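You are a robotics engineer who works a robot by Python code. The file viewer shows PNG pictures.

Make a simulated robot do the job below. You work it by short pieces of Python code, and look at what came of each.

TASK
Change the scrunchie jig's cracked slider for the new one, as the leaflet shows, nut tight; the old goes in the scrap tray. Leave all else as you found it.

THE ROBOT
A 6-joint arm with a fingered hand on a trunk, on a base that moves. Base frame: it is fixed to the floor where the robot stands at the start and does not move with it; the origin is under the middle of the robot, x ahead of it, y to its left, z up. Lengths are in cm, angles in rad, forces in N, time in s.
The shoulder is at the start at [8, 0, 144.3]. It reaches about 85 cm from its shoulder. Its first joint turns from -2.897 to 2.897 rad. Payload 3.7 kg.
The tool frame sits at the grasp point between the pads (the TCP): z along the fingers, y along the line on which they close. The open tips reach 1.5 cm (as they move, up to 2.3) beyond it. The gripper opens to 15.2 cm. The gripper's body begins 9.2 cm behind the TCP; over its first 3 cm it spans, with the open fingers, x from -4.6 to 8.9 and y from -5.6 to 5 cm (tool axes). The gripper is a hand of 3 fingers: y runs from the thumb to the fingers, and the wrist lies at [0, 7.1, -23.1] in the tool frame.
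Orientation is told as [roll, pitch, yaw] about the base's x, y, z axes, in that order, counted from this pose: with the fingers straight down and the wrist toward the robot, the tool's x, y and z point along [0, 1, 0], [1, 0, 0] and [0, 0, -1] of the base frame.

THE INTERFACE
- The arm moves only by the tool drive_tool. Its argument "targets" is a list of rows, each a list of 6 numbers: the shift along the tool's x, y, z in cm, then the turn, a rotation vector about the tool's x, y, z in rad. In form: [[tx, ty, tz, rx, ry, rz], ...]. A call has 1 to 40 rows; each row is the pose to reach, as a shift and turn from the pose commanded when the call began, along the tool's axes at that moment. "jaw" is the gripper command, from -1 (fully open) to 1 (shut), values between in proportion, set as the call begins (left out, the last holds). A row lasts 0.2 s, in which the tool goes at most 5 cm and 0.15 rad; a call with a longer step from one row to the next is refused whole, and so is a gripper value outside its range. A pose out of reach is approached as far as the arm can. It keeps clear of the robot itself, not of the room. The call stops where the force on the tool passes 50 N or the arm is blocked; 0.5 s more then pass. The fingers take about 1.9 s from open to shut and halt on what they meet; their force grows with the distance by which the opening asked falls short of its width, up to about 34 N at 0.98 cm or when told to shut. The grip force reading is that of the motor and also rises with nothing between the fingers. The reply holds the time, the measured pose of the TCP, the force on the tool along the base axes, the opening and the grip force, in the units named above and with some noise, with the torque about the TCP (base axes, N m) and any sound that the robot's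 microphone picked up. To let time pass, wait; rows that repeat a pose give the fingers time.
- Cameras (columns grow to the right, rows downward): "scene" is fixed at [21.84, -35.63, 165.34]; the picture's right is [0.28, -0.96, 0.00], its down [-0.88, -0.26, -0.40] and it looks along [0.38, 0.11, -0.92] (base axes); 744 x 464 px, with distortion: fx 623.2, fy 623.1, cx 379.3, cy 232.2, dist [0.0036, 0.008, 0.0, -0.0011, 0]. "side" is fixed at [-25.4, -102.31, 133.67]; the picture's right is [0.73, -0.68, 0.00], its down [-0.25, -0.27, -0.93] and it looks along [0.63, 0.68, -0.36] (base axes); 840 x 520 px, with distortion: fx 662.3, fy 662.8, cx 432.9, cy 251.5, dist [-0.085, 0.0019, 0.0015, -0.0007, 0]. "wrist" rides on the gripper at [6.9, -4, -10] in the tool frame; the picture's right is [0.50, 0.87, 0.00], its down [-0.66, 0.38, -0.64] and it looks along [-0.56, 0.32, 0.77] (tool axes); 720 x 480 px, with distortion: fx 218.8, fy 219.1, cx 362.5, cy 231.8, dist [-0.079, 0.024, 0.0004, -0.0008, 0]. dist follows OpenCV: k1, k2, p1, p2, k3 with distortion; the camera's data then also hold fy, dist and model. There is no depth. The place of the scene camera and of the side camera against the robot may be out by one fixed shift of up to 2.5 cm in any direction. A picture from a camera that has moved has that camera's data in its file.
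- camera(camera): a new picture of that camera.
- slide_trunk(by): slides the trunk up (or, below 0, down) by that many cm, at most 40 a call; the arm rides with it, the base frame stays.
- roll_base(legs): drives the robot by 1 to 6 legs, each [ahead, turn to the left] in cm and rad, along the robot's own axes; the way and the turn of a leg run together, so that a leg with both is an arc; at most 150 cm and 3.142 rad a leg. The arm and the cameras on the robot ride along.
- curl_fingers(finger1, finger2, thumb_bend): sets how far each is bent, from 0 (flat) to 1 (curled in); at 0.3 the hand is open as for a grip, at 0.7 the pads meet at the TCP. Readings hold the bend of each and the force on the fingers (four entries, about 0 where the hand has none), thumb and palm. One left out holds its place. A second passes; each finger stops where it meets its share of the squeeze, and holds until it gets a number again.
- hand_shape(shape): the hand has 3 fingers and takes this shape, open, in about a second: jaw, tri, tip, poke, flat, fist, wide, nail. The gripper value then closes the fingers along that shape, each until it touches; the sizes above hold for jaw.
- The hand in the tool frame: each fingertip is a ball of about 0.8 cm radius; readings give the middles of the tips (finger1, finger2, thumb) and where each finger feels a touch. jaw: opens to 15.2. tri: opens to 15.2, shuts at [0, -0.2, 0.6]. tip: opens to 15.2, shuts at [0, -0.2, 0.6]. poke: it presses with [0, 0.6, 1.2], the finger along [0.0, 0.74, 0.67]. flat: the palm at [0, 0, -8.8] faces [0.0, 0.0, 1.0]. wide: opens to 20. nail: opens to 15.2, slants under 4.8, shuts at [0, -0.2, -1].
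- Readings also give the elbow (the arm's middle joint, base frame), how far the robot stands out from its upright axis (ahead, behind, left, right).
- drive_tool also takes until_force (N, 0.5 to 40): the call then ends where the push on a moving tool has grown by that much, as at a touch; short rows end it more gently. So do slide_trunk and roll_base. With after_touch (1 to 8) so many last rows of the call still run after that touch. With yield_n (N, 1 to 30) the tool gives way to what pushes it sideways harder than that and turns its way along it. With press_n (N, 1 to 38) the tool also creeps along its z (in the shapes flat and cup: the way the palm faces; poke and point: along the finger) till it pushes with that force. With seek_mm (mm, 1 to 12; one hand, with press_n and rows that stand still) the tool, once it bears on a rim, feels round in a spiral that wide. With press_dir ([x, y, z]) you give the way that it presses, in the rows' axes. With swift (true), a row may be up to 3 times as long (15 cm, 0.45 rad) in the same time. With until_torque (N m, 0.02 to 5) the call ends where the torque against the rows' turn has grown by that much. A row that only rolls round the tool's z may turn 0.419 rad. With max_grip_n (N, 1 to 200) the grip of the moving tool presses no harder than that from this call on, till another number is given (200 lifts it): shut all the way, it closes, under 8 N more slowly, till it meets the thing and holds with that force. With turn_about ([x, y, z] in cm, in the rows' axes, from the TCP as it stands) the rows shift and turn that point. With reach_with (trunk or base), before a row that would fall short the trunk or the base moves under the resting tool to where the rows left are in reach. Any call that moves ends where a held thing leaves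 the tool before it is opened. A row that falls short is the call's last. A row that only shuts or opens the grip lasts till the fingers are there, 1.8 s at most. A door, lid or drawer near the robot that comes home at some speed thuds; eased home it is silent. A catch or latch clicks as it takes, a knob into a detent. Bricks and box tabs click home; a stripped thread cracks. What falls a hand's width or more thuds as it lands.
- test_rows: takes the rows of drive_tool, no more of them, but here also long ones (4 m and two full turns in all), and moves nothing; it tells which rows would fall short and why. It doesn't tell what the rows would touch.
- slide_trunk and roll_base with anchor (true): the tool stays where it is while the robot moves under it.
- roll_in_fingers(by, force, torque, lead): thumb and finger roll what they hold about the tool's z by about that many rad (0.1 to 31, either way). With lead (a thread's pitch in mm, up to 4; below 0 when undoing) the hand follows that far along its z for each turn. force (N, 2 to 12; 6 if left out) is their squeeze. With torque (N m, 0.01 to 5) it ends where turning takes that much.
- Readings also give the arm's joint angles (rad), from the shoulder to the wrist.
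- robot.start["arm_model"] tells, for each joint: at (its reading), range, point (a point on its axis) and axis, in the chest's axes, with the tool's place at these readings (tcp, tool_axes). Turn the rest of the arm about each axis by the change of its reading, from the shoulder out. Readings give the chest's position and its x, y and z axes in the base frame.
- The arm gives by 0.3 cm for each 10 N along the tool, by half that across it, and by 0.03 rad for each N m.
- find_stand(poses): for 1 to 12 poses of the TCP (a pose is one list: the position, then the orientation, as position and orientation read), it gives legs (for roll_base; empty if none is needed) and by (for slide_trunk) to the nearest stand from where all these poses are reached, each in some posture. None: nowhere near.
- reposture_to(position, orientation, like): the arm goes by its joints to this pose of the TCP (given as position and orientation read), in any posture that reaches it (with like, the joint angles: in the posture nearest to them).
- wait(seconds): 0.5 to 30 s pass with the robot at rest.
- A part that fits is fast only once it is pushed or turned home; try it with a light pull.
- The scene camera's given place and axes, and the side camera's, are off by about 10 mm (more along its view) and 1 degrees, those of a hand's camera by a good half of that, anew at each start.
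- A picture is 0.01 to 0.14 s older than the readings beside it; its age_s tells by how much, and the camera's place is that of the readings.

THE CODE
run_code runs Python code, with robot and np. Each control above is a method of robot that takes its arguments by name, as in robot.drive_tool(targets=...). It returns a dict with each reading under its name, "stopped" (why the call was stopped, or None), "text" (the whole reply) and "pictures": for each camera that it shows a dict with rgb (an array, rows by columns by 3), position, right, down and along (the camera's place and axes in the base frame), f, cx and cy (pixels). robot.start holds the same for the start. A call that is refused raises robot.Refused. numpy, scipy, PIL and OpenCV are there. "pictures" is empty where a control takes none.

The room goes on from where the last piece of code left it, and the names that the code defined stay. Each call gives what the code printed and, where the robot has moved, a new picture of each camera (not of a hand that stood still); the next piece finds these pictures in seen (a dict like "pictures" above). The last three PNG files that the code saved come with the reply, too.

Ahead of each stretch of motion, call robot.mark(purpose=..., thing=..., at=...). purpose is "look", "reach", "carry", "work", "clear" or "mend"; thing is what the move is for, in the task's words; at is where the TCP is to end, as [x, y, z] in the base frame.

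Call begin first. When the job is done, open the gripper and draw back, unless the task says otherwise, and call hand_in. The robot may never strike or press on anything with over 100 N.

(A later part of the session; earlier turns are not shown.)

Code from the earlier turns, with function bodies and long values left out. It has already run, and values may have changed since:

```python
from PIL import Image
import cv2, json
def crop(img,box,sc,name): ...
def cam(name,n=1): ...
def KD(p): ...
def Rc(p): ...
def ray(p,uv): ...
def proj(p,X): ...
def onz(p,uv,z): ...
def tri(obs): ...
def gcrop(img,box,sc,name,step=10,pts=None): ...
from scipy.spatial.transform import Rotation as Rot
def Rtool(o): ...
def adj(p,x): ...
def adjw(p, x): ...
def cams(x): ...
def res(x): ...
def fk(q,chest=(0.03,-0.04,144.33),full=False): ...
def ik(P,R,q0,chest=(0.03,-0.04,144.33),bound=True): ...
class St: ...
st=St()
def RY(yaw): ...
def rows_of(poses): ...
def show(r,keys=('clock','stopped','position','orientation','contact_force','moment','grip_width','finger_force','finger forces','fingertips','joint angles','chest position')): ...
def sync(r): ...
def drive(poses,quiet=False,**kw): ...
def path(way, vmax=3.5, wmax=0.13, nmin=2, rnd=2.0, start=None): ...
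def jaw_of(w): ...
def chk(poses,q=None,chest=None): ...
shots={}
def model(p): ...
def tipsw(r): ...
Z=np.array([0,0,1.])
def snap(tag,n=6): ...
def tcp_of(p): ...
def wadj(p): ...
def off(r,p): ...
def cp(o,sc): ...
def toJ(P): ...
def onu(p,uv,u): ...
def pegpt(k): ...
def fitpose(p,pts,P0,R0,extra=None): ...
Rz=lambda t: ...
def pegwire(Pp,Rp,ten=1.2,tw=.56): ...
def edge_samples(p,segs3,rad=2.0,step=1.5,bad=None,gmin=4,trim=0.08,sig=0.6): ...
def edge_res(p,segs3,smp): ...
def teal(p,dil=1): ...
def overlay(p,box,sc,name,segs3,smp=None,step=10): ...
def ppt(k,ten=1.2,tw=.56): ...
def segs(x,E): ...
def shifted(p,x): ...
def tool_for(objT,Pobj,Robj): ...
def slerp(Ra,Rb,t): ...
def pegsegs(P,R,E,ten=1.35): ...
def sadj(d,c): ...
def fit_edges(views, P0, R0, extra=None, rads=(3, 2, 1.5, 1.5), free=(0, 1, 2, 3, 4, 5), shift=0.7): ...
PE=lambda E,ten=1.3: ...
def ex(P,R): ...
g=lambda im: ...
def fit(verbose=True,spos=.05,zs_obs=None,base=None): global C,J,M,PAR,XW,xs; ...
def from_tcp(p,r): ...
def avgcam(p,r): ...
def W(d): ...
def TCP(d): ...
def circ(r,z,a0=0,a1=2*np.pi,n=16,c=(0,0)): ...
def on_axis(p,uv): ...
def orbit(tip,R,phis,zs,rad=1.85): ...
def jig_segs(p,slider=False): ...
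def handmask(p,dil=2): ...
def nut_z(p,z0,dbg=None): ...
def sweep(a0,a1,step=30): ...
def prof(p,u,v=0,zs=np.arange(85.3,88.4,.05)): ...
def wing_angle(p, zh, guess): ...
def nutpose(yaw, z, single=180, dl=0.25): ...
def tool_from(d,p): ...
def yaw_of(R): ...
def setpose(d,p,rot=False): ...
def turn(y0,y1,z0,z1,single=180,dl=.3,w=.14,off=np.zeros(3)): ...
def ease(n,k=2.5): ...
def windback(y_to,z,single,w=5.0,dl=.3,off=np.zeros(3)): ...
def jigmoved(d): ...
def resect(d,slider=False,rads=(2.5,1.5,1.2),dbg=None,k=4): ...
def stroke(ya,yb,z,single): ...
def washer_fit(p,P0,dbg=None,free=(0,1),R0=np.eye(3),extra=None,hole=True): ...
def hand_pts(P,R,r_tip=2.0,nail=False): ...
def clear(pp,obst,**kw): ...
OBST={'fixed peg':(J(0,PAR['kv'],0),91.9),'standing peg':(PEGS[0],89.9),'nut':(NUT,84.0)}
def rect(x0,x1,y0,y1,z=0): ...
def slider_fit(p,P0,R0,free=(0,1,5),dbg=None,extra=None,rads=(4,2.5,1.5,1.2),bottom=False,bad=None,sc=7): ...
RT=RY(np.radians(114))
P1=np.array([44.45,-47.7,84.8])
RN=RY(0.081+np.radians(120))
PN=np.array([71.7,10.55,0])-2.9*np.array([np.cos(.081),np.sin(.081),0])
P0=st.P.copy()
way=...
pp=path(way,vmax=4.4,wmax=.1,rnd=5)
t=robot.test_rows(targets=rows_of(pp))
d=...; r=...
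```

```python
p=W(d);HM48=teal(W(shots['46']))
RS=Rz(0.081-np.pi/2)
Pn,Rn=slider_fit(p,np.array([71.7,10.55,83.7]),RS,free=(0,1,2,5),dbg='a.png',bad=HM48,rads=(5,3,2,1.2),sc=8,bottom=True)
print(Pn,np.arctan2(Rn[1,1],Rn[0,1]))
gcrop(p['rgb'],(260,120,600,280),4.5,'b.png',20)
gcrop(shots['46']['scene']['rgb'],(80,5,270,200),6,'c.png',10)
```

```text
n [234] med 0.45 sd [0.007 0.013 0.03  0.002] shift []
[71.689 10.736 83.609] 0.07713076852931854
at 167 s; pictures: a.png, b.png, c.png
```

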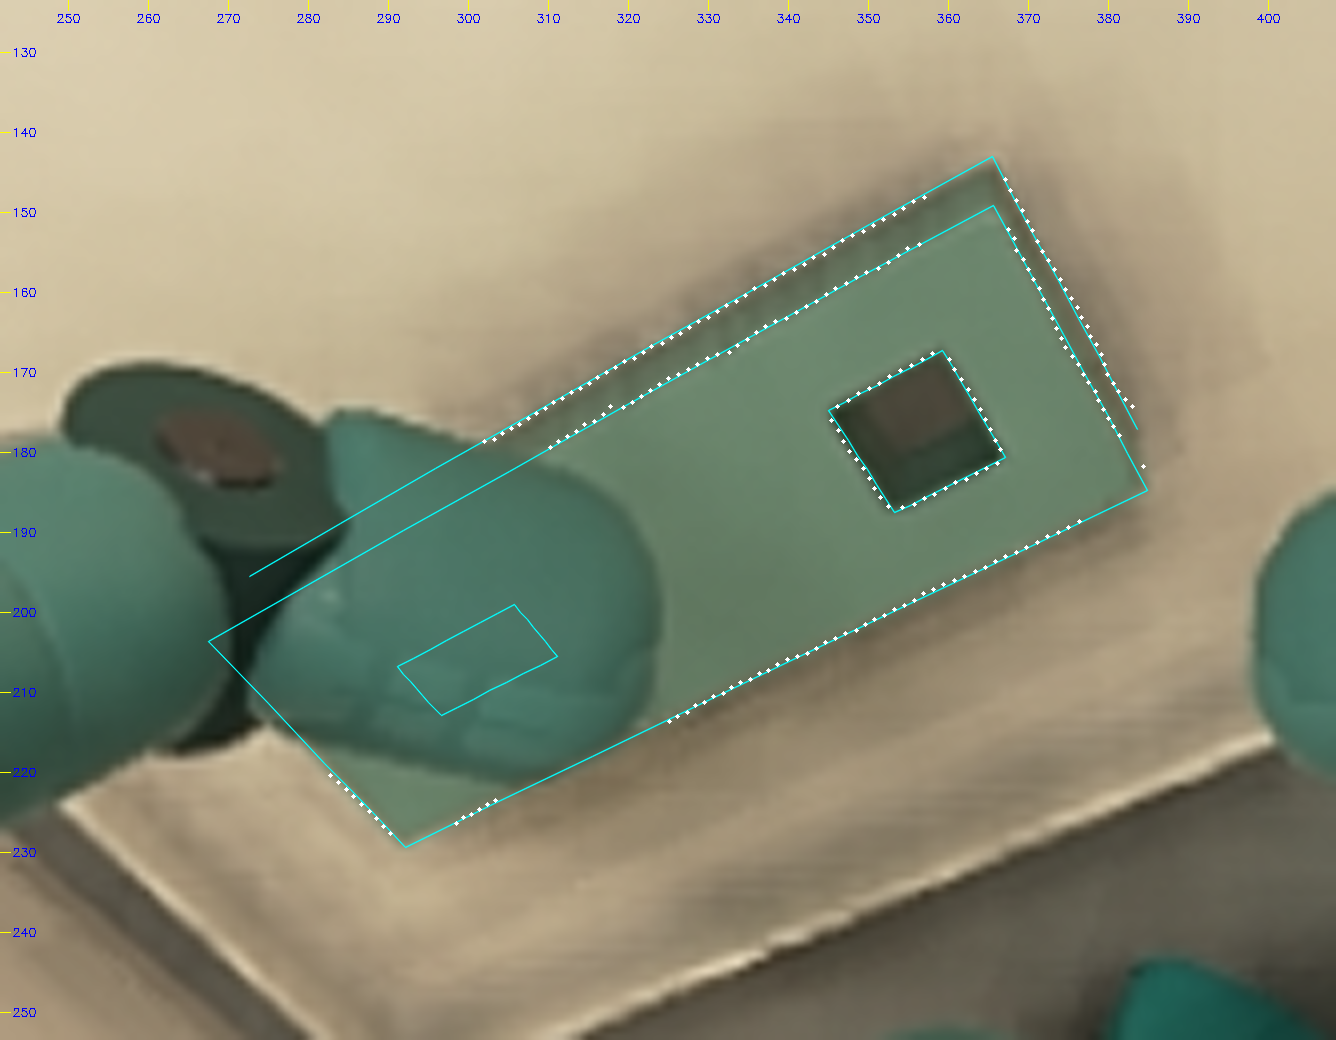

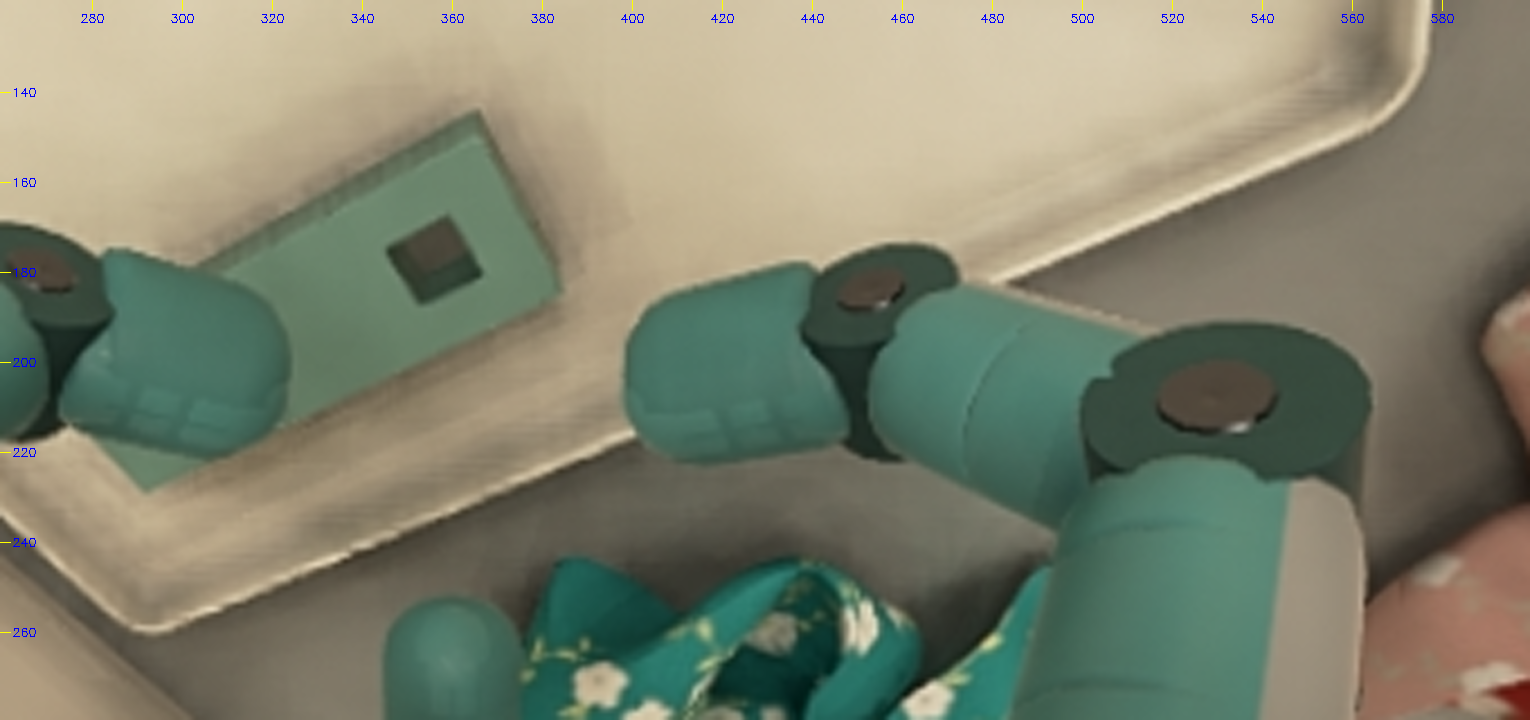

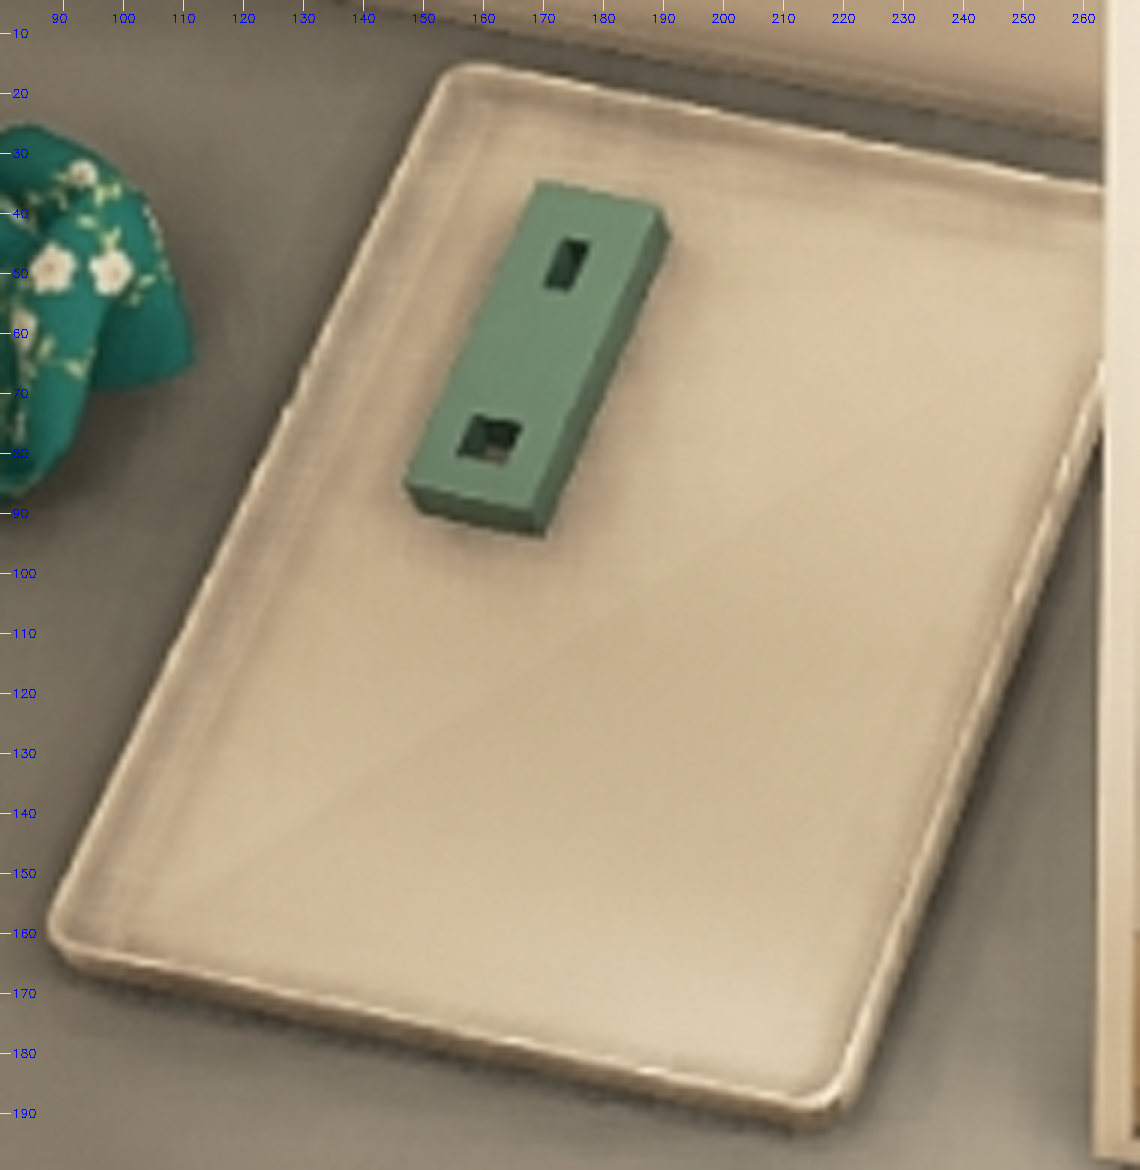

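```python
pc=sadj(shots['46'],'scene');ps=sadj(shots['46'],'side')
fw=cp((260,120),4.5);fc=cp((80,5),6)
print(tri([(p,fw(152,632)),(pc,fc(458,67))]))
print(tri([(p,fw(1412,98)),(pc,fc(53,935))]))
ax=Rn[:,1];lf=-Rn[:,0]
for z in (83.3,83.6,83.9):
    a=[onz(p,fw(*uv),z) for uv in ((200,622),(400,536),(630,438),(1020,280),(1350,133))]
    b=[onz(pc,fc(*uv),z) for uv in ((430,90),(300,375),(170,655),(60,890))]
    print(z,[np.round([(x-Pn)@ax,(x-Pn)@lf],2) for x in a],[np.round([(x-Pn)@ax,(x-Pn)@lf],2) for x in b])
print(onz(pc,fc(535,182),83.7),onz(pc,fc(404,480),83.7),onz(pc,fc(533,510),83.7),onz(pc,fc(660,205),83.7))
print([ (Pn+Rn@np.array(x)).round(2) for x in ((-1.685,4.95,0),(-1.685,-4.95,0),(1.685,-4.95,0),(1.685,4.95,0))])
gcrop(ps['rgb'],(330,180,460,260),10,'a.png',10)
```

```text
(array([79.074, 16.24 , 83.654]), [0.19, 0.19])
(array([52.218, 14.214, 83.572]), [0.09, 0.09])
83.3 [array([6.71, 5.62]), array([0.93, 5.55]), array([-4.69,  5.51]), array([-12.65,   5.63]), array([-18.41,   5.45])] [array([7.26, 5.42]), array([-2.27,  5.35]), array([-10.99,   5.34]), array([-17.86,   5.35])]
83.6 [array([6.46, 5.4 ]), array([0.77, 5.33]), array([-4.74,  5.29]), array([-12.56,   5.41]), array([-18.22,   5.23])] [array([7.03, 5.23]), array([-2.46,  5.17]), array([-11.15,   5.16]), array([-18.  ,   5.16])]
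83.9 [array([6.2 , 5.17]), array([0.62, 5.11]), array([-4.79,  5.07]), array([-12.46,   5.19]), array([-18.02,   5.01])] [array([6.8 , 5.05]), array([-2.66,  4.99]), array([-11.31,   4.97]), array([-18.13,   4.98])]
[76.3   12.563 83.7  ] [66.648 11.769 83.7  ] [66.821  8.337 83.7  ] [76.634  9.185 83.7  ]
[array([76.49, 12.8 , 83.61]), array([66.62, 12.03, 83.61]), array([66.88,  8.67, 83.61]), array([76.75,  9.44, 83.61])]
at 167 s; pictures: a.png
```

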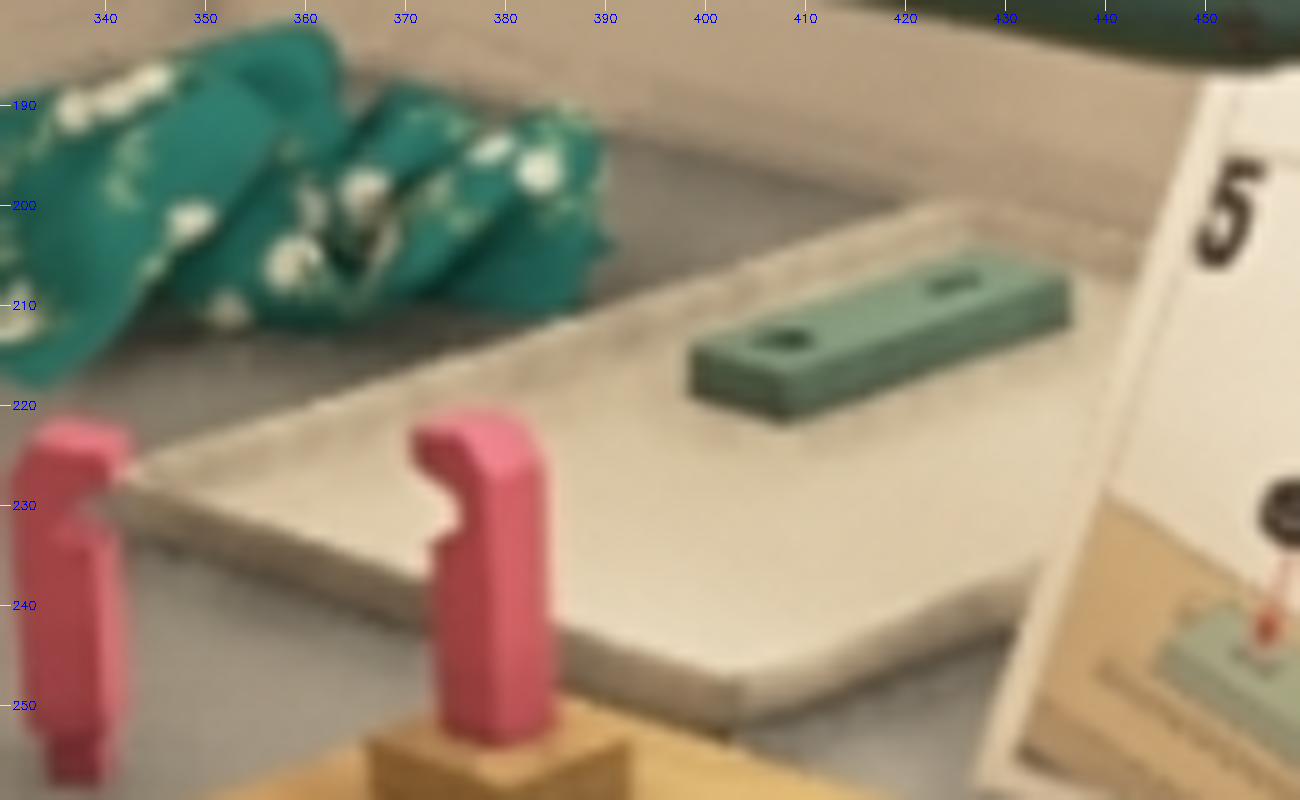

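```python
def in_tool(d,P,R):
    Pt,Rt=TCP(d);return Rt.T@(P-Pt),Rt.T@R
for tg in ('42','43','45'):
    dd=shots[tg];Pt,Rt=TCP(dd)
    a,b=slider_fit(W(dd),Pt+Rt@np.array([0,3.0,-1.0]),Rt@np.diag([-1,1,-1.]),free=(0,1,2,3,4,5),bottom=(tg!='42'))
    o=in_tool(dd,a,b);print(tg,o[0],Rot.from_matrix(np.diag([-1,1,-1.])@o[1]).as_rotvec())
Pt,Rt=TCP(d);print(Pt,yaw_of(Rt),st.P)
```

```text
n [281] med 0.25 sd [0.016 0.014 0.025 0.003 0.004 0.002] shift []
42 [ 0.011  2.884 -1.042] [-0.004  0.005  0.001]
n [340] med 0.36 sd [0.01  0.009 0.017 0.003 0.003 0.002] shift []
43 [-0.084  3.022 -0.86 ] [-0.018 -0.004  0.005]
n [354] med 0.32 sd [0.006 0.01  0.015 0.003 0.002 0.002] shift []
45 [-0.061  2.989 -0.938] [-0.    -0.     0.005]
[68.13  10.743 89.179] [-0.006  0.005  2.178] [68.08 10.69 89.14]
at 167 s; pictures: none, as the robot has not moved
```

```python
yawS=np.arctan2(ax[1],ax[0]);RN=RY(yawS+np.radians(120))
st.P=(st.P+Pt)/2;st.R=slerp(Rtool(st.r['orientation']),Rt,.5)
G=Pn-2.88*ax-0.12*lf
P1=np.r_[G[:2],88.6]
pp=[(st.P*.5+P1*.5,RN),(P1,RN)]
chk(pp)
r=drive(pp,jaw=jaw_of(4.5))
r=robot.slide_trunk(by=-4.4);show(r);st.P=st.P+[0,0,-4.4];st.r=r
d=snap('48');p=W(d);Pt,Rt=TCP(d)
hm=teal(p)&(cv2.dilate(HM48.astype(np.uint8),np.ones((13,13),np.uint8))>0)
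a,b=slider_fit(p,Pn,Rn,free=(0,1,2,5),dbg='a.png',bad=hm,rads=(5,3,2,1.2),sc=6,bottom=True)
print(a,np.arctan2(b[1,1],b[0,1]),Pt,yaw_of(Rt),b.T@(Pt-a))
gcrop(d['side']['rgb'],(350,160,470,250),10,'b.png',10)
```

```text
[68.466 10.556 88.88 ] [0.    0.    2.172] [-0.281  1.131  0.61  -0.658 -1.501 -1.925] 0.0
[68.827 10.395 88.6  ] [0.    0.    2.172] [-0.277  1.157  0.541 -0.659 -1.465 -1.902] 0.0
clock=168.1; stopped=None; position=[68.92, 10.39, 88.56]; orientation=[0.003, 0.002, 2.177]; contact_force=[-0.1, 0.4, 0.5]; moment=[-0.01, -0.04, 0.03]; grip_width=4.39; finger_force=0.1; finger forces=[0.1, 0.0, 0.0, 0.0, 0.1, 0.1]; fingertips=[[2.59, 1.5, -0.97], [-2.6, 1.55, -1.01], [-0.07, -2.94, -1.06]]; joint angles=[-0.279, 1.169, 0.0, 0.513, -0.663, -1.454, -1.897]; chest position=[0.04, 0.09, 122.31]
  >> ["joints allow a turn about the tool's z of: [0.0, -0.873]"]
clock=169.3; stopped=None; position=[68.88, 10.41, 84.38]; orientation=[0.003, 0.004, 2.177]; contact_force=[-0.2, 0.5, 0.3]; moment=[-0.03, -0.04, 0.01]; grip_width=4.39; finger_force=0.1; finger forces=[0.0, 0.0, 0.1, 0.1, 0.1, 0.1]; fingertips=[[2.67, 1.48, -0.93], [-2.68, 1.49, -0.93], [-0.07, -2.94, -1.06]]; joint angles=[-0.279, 1.173, 0.0, 0.51, -0.663, -1.452, -1.895]; chest position=[0.04, 0.06, 117.83]
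n [327] med 0.58 sd [0.007 0.008 0.011 0.001] shift []
[71.758 10.731 83.735] 0.07471293644490654 [68.903 10.439 84.344] [0.002 0.003 2.178] [ 0.078 -2.869  0.609]
at 169 s; pictures: scene, wrist, side, a.png, b.png
```

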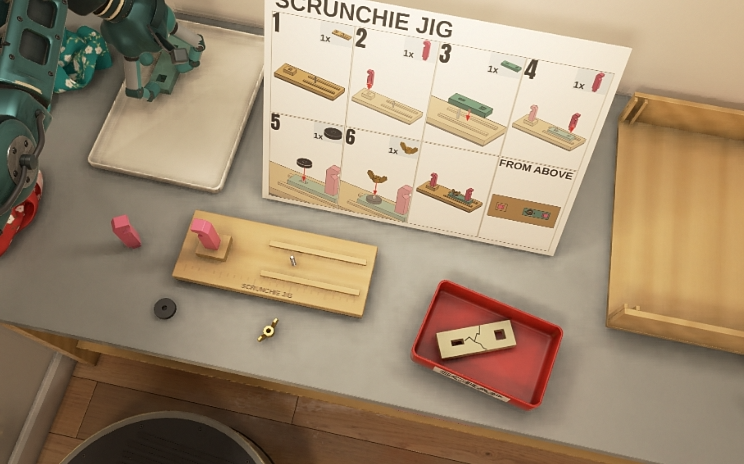

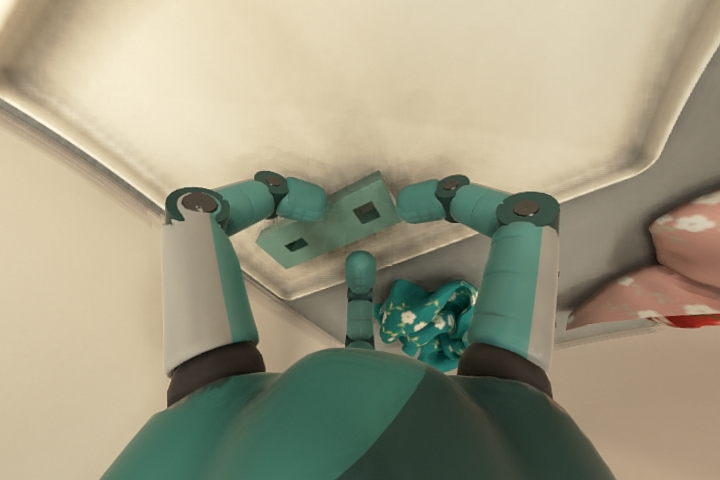

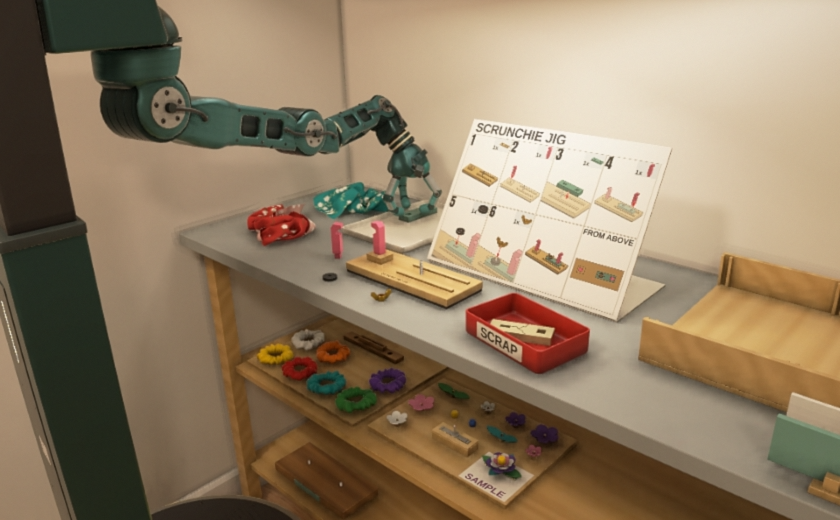

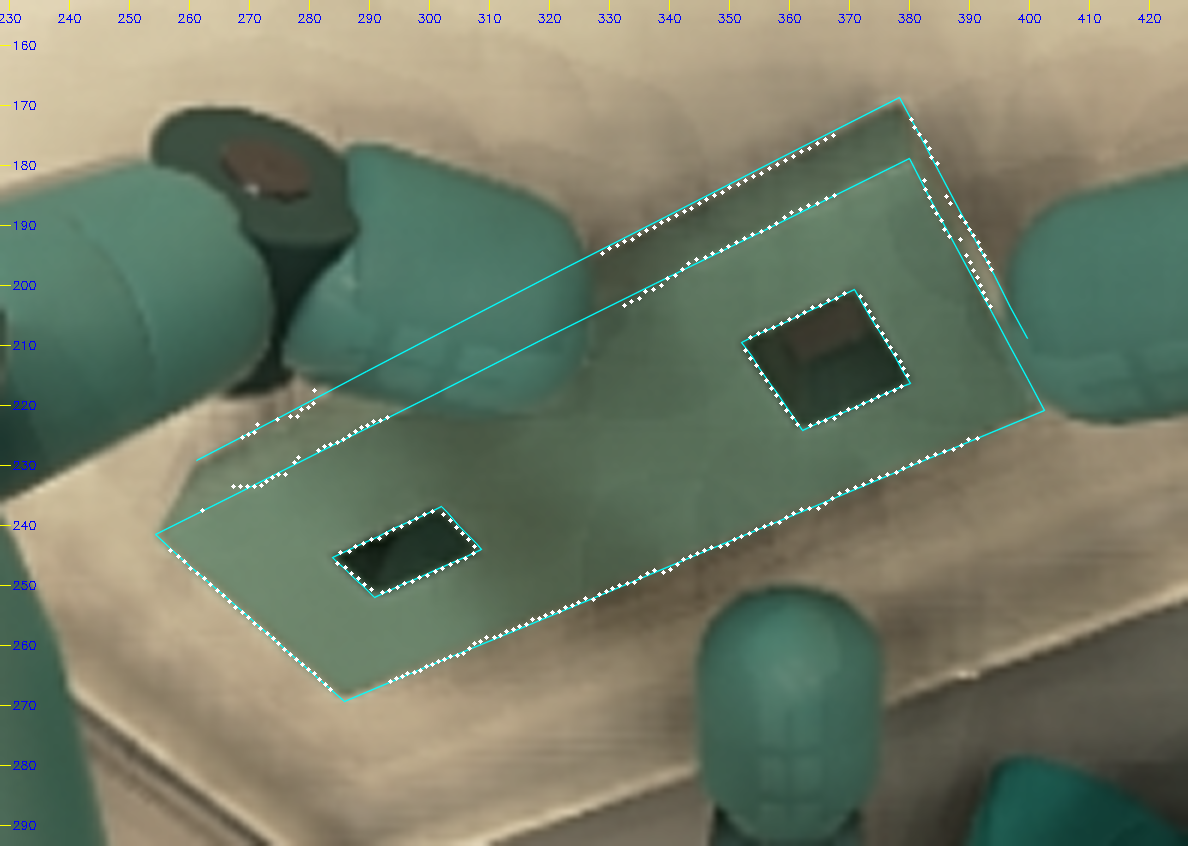

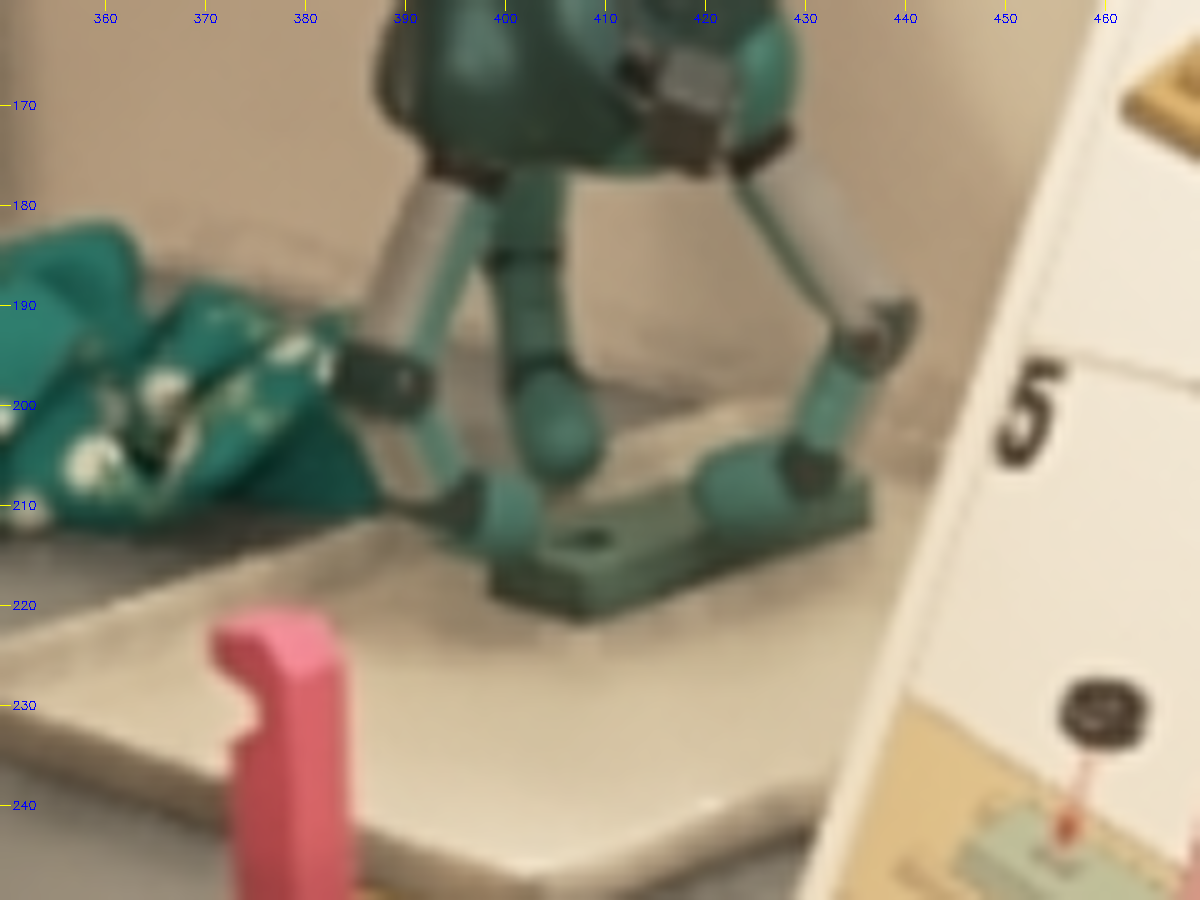

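```python
r=robot.slide_trunk(by=-1.62,until_force=2.5);show(r);st.r=r
if not r['stopped']:
    st.P=st.P+[0,0,-1.62]
else: sync(r)
d=snap('49');p=W(d);Pt,Rt=TCP(d)
a,b=slider_fit(p,a,b,free=(0,1,2,5),dbg='a.png',bad=hm,rads=(5,3,2,1.2),sc=6,bottom=True)
print(a,np.arctan2(b[1,1],b[0,1]),Pt,yaw_of(Rt),b.T@(Pt-a))
gcrop(d['side']['rgb'],(350,160,470,250),10,'b.png',10)
```

```text
clock=170.9; stopped=None; position=[68.94, 10.48, 82.57]; orientation=[0.003, 0.002, 2.177]; contact_force=[-0.2, -0.3, -0.2]; moment=[0.02, 0.02, 0.0]; grip_width=4.39; finger_force=0.0; finger forces=[0.0, 0.0, 0.1, 0.0, 0.0, 0.0]; fingertips=[[2.67, 1.48, -0.93], [-2.68, 1.49, -0.93], [-0.07, -2.94, -1.06]]; joint angles=[-0.279, 1.171, 0.0, 0.504, -0.663, -1.447, -1.892]; chest position=[-0.02, -0.02, 116.39]
n [402] med 0.62 sd [0.006 0.007 0.009 0.001] shift []
[71.825 10.8   83.71 ] 0.07597475483965875 [68.915 10.467 82.561] [0.002 0.002 2.177] [ 0.111 -2.926 -1.149]
at 171 s; pictures: scene, wrist, side, a.png, b.png
```

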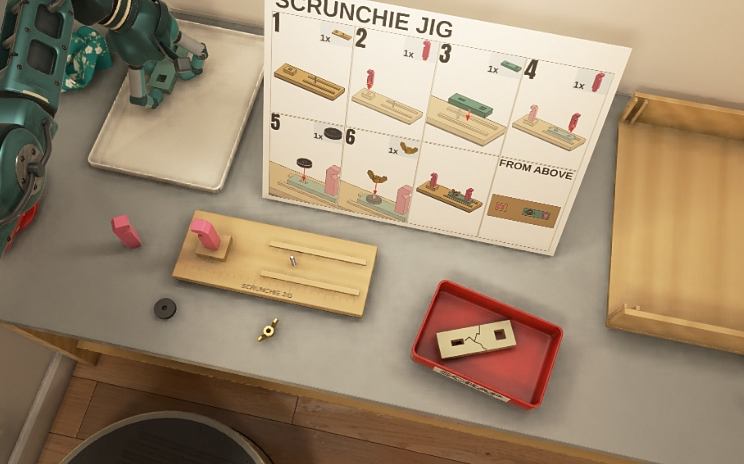

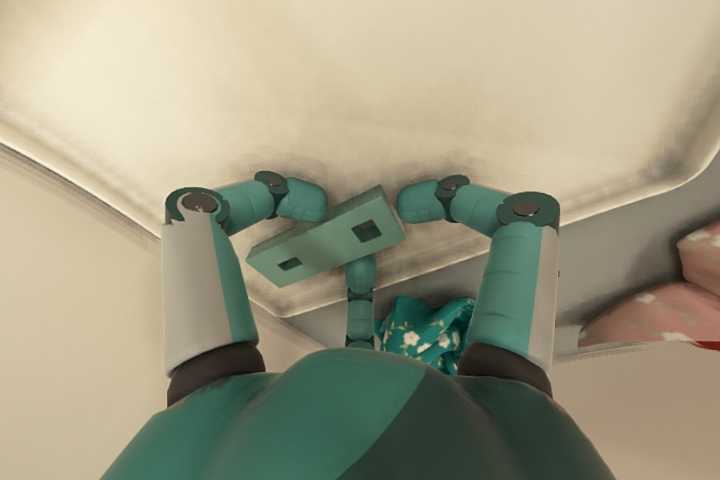

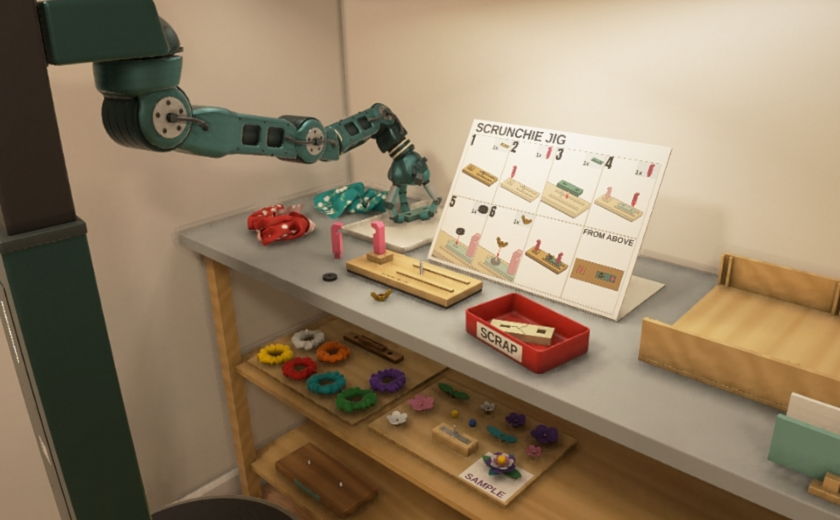

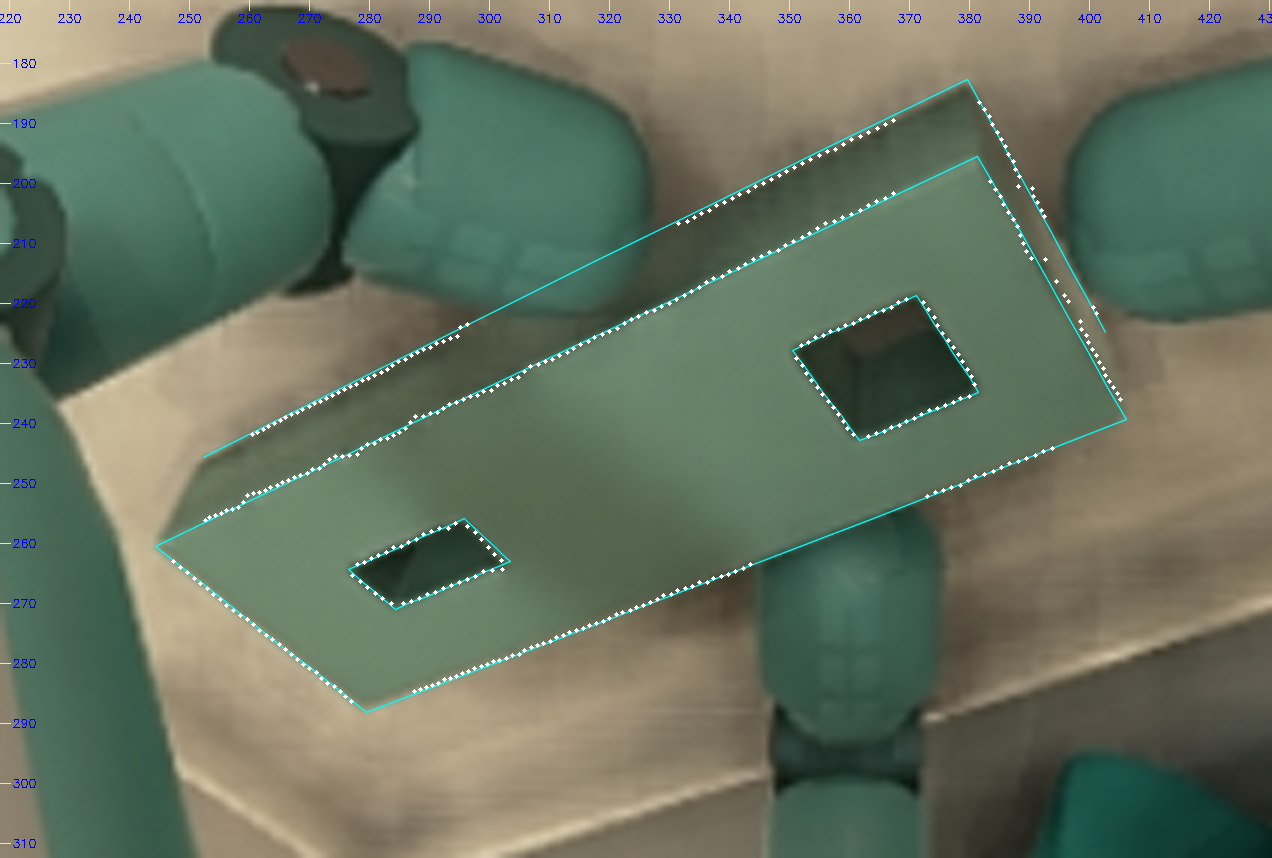

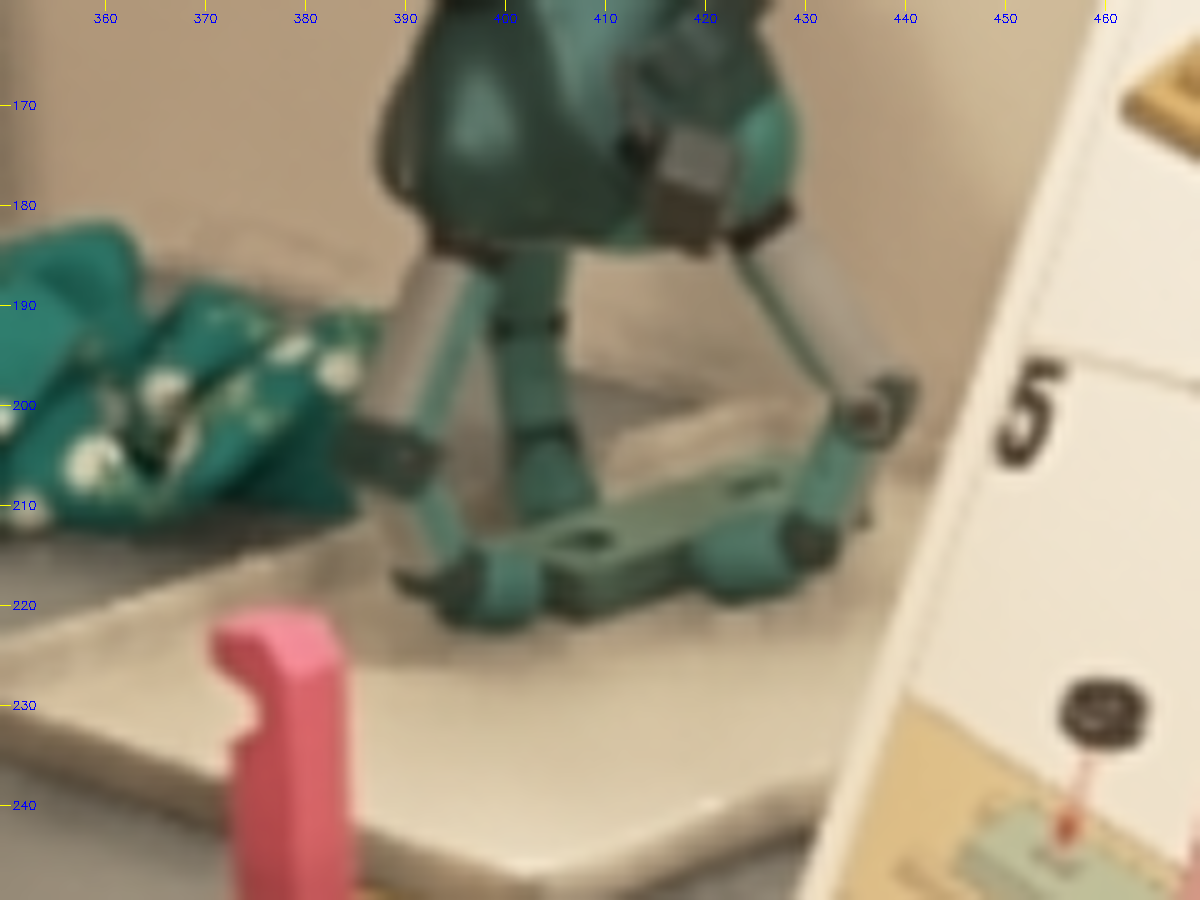

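```python
r=drive([(st.P,st.R)]*3,jaw=1,max_grip_n=6)
P0=st.P.copy()
if r['finger_force']>4.5 and 3.6<r['grip_width']<4.2:
    robot.mark(purpose='carry',thing='new slider',at=[float(x) for x in J(0,-7.9,84.5)])
    r=drive([(P0+z*Z,st.R) for z in(.4,1.1,1.8,2.2)])
d=snap('50');p=W(d);Pt,Rt=TCP(d)
hm2=teal(W(shots['45']))
a2,b2=slider_fit(p,a+2.2*Z,b,free=(0,1,2,3,4,5),dbg='a.png',bad=hm2,rads=(5,3,2,1.2),sc=6,bottom=False)
print(a2,np.arctan2(b2[1,1],b2[0,1]),Pt,yaw_of(Rt),b2.T@(Pt-a2),b2[:,2])
gcrop(d['side']['rgb'],(350,150,470,240),10,'b.png',10)
```

```text
clock=172.2; stopped=None; position=[68.95, 10.48, 82.55]; orientation=[0.001, 0.004, 2.177]; contact_force=[0.0, 0.7, 0.4]; moment=[-0.01, 0.02, 0.01]; grip_width=3.86; finger_force=6.5; finger forces=[2.8, 4.3, 0.0, 0.0, 4.2, 0.0]; fingertips=[[2.23, 1.29, -1.05], [-2.43, 1.39, -0.97], [-0.01, -2.77, -1.05]]; joint angles=[-0.279, 1.171, 0.0, 0.506, -0.665, -1.447, -1.892]; chest position=[-0.02, -0.02, 116.39]
  >> ['mean force: [-0.04, 0.04, 0.06]', 'touch: [[1.65, 0.94, -1.02], [-2.12, 0.82, -0.6], [-0.35, -2.2, -0.61]]', "joints allow a turn about the tool's z of: [0.0, -0.873]"]
clock=173.5; stopped=None; position=[68.92, 10.34, 84.81]; orientation=[0.003, 0.004, 2.177]; contact_force=[0.3, 0.3, 0.3]; moment=[-0.01, 0.02, 0.01]; grip_width=3.8; finger_force=6.3; finger forces=[2.7, 4.8, 0.0, 0.1, 4.6, 0.0]; fingertips=[[2.17, 1.3, -0.99], [-2.43, 1.39, -0.97], [0.06, -2.72, -1.08]]; joint angles=[-0.279, 1.171, 0.0, 0.585, -0.66, -1.51, -1.941]; chest position=[-0.01, -0.02, 116.39]
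  >> ['touch: [[1.75, 0.89, -0.99], [-2.15, 0.67, -0.65], [-0.39, -2.21, -0.56]]', "joints allow a turn about the tool's z of: [0.0, -0.873]"]
n [267] med 0.41 sd [0.01  0.017 0.023 0.004 0.003 0.003] shift []
[71.855 10.385 86.274] 0.05742912463255996 [68.848 10.428 84.74 ] [0.003 0.003 2.178] [-0.272 -3.005 -1.515] [-0.005  0.037  0.999]
at 173 s; pictures: scene, wrist, side, a.png, b.png
```

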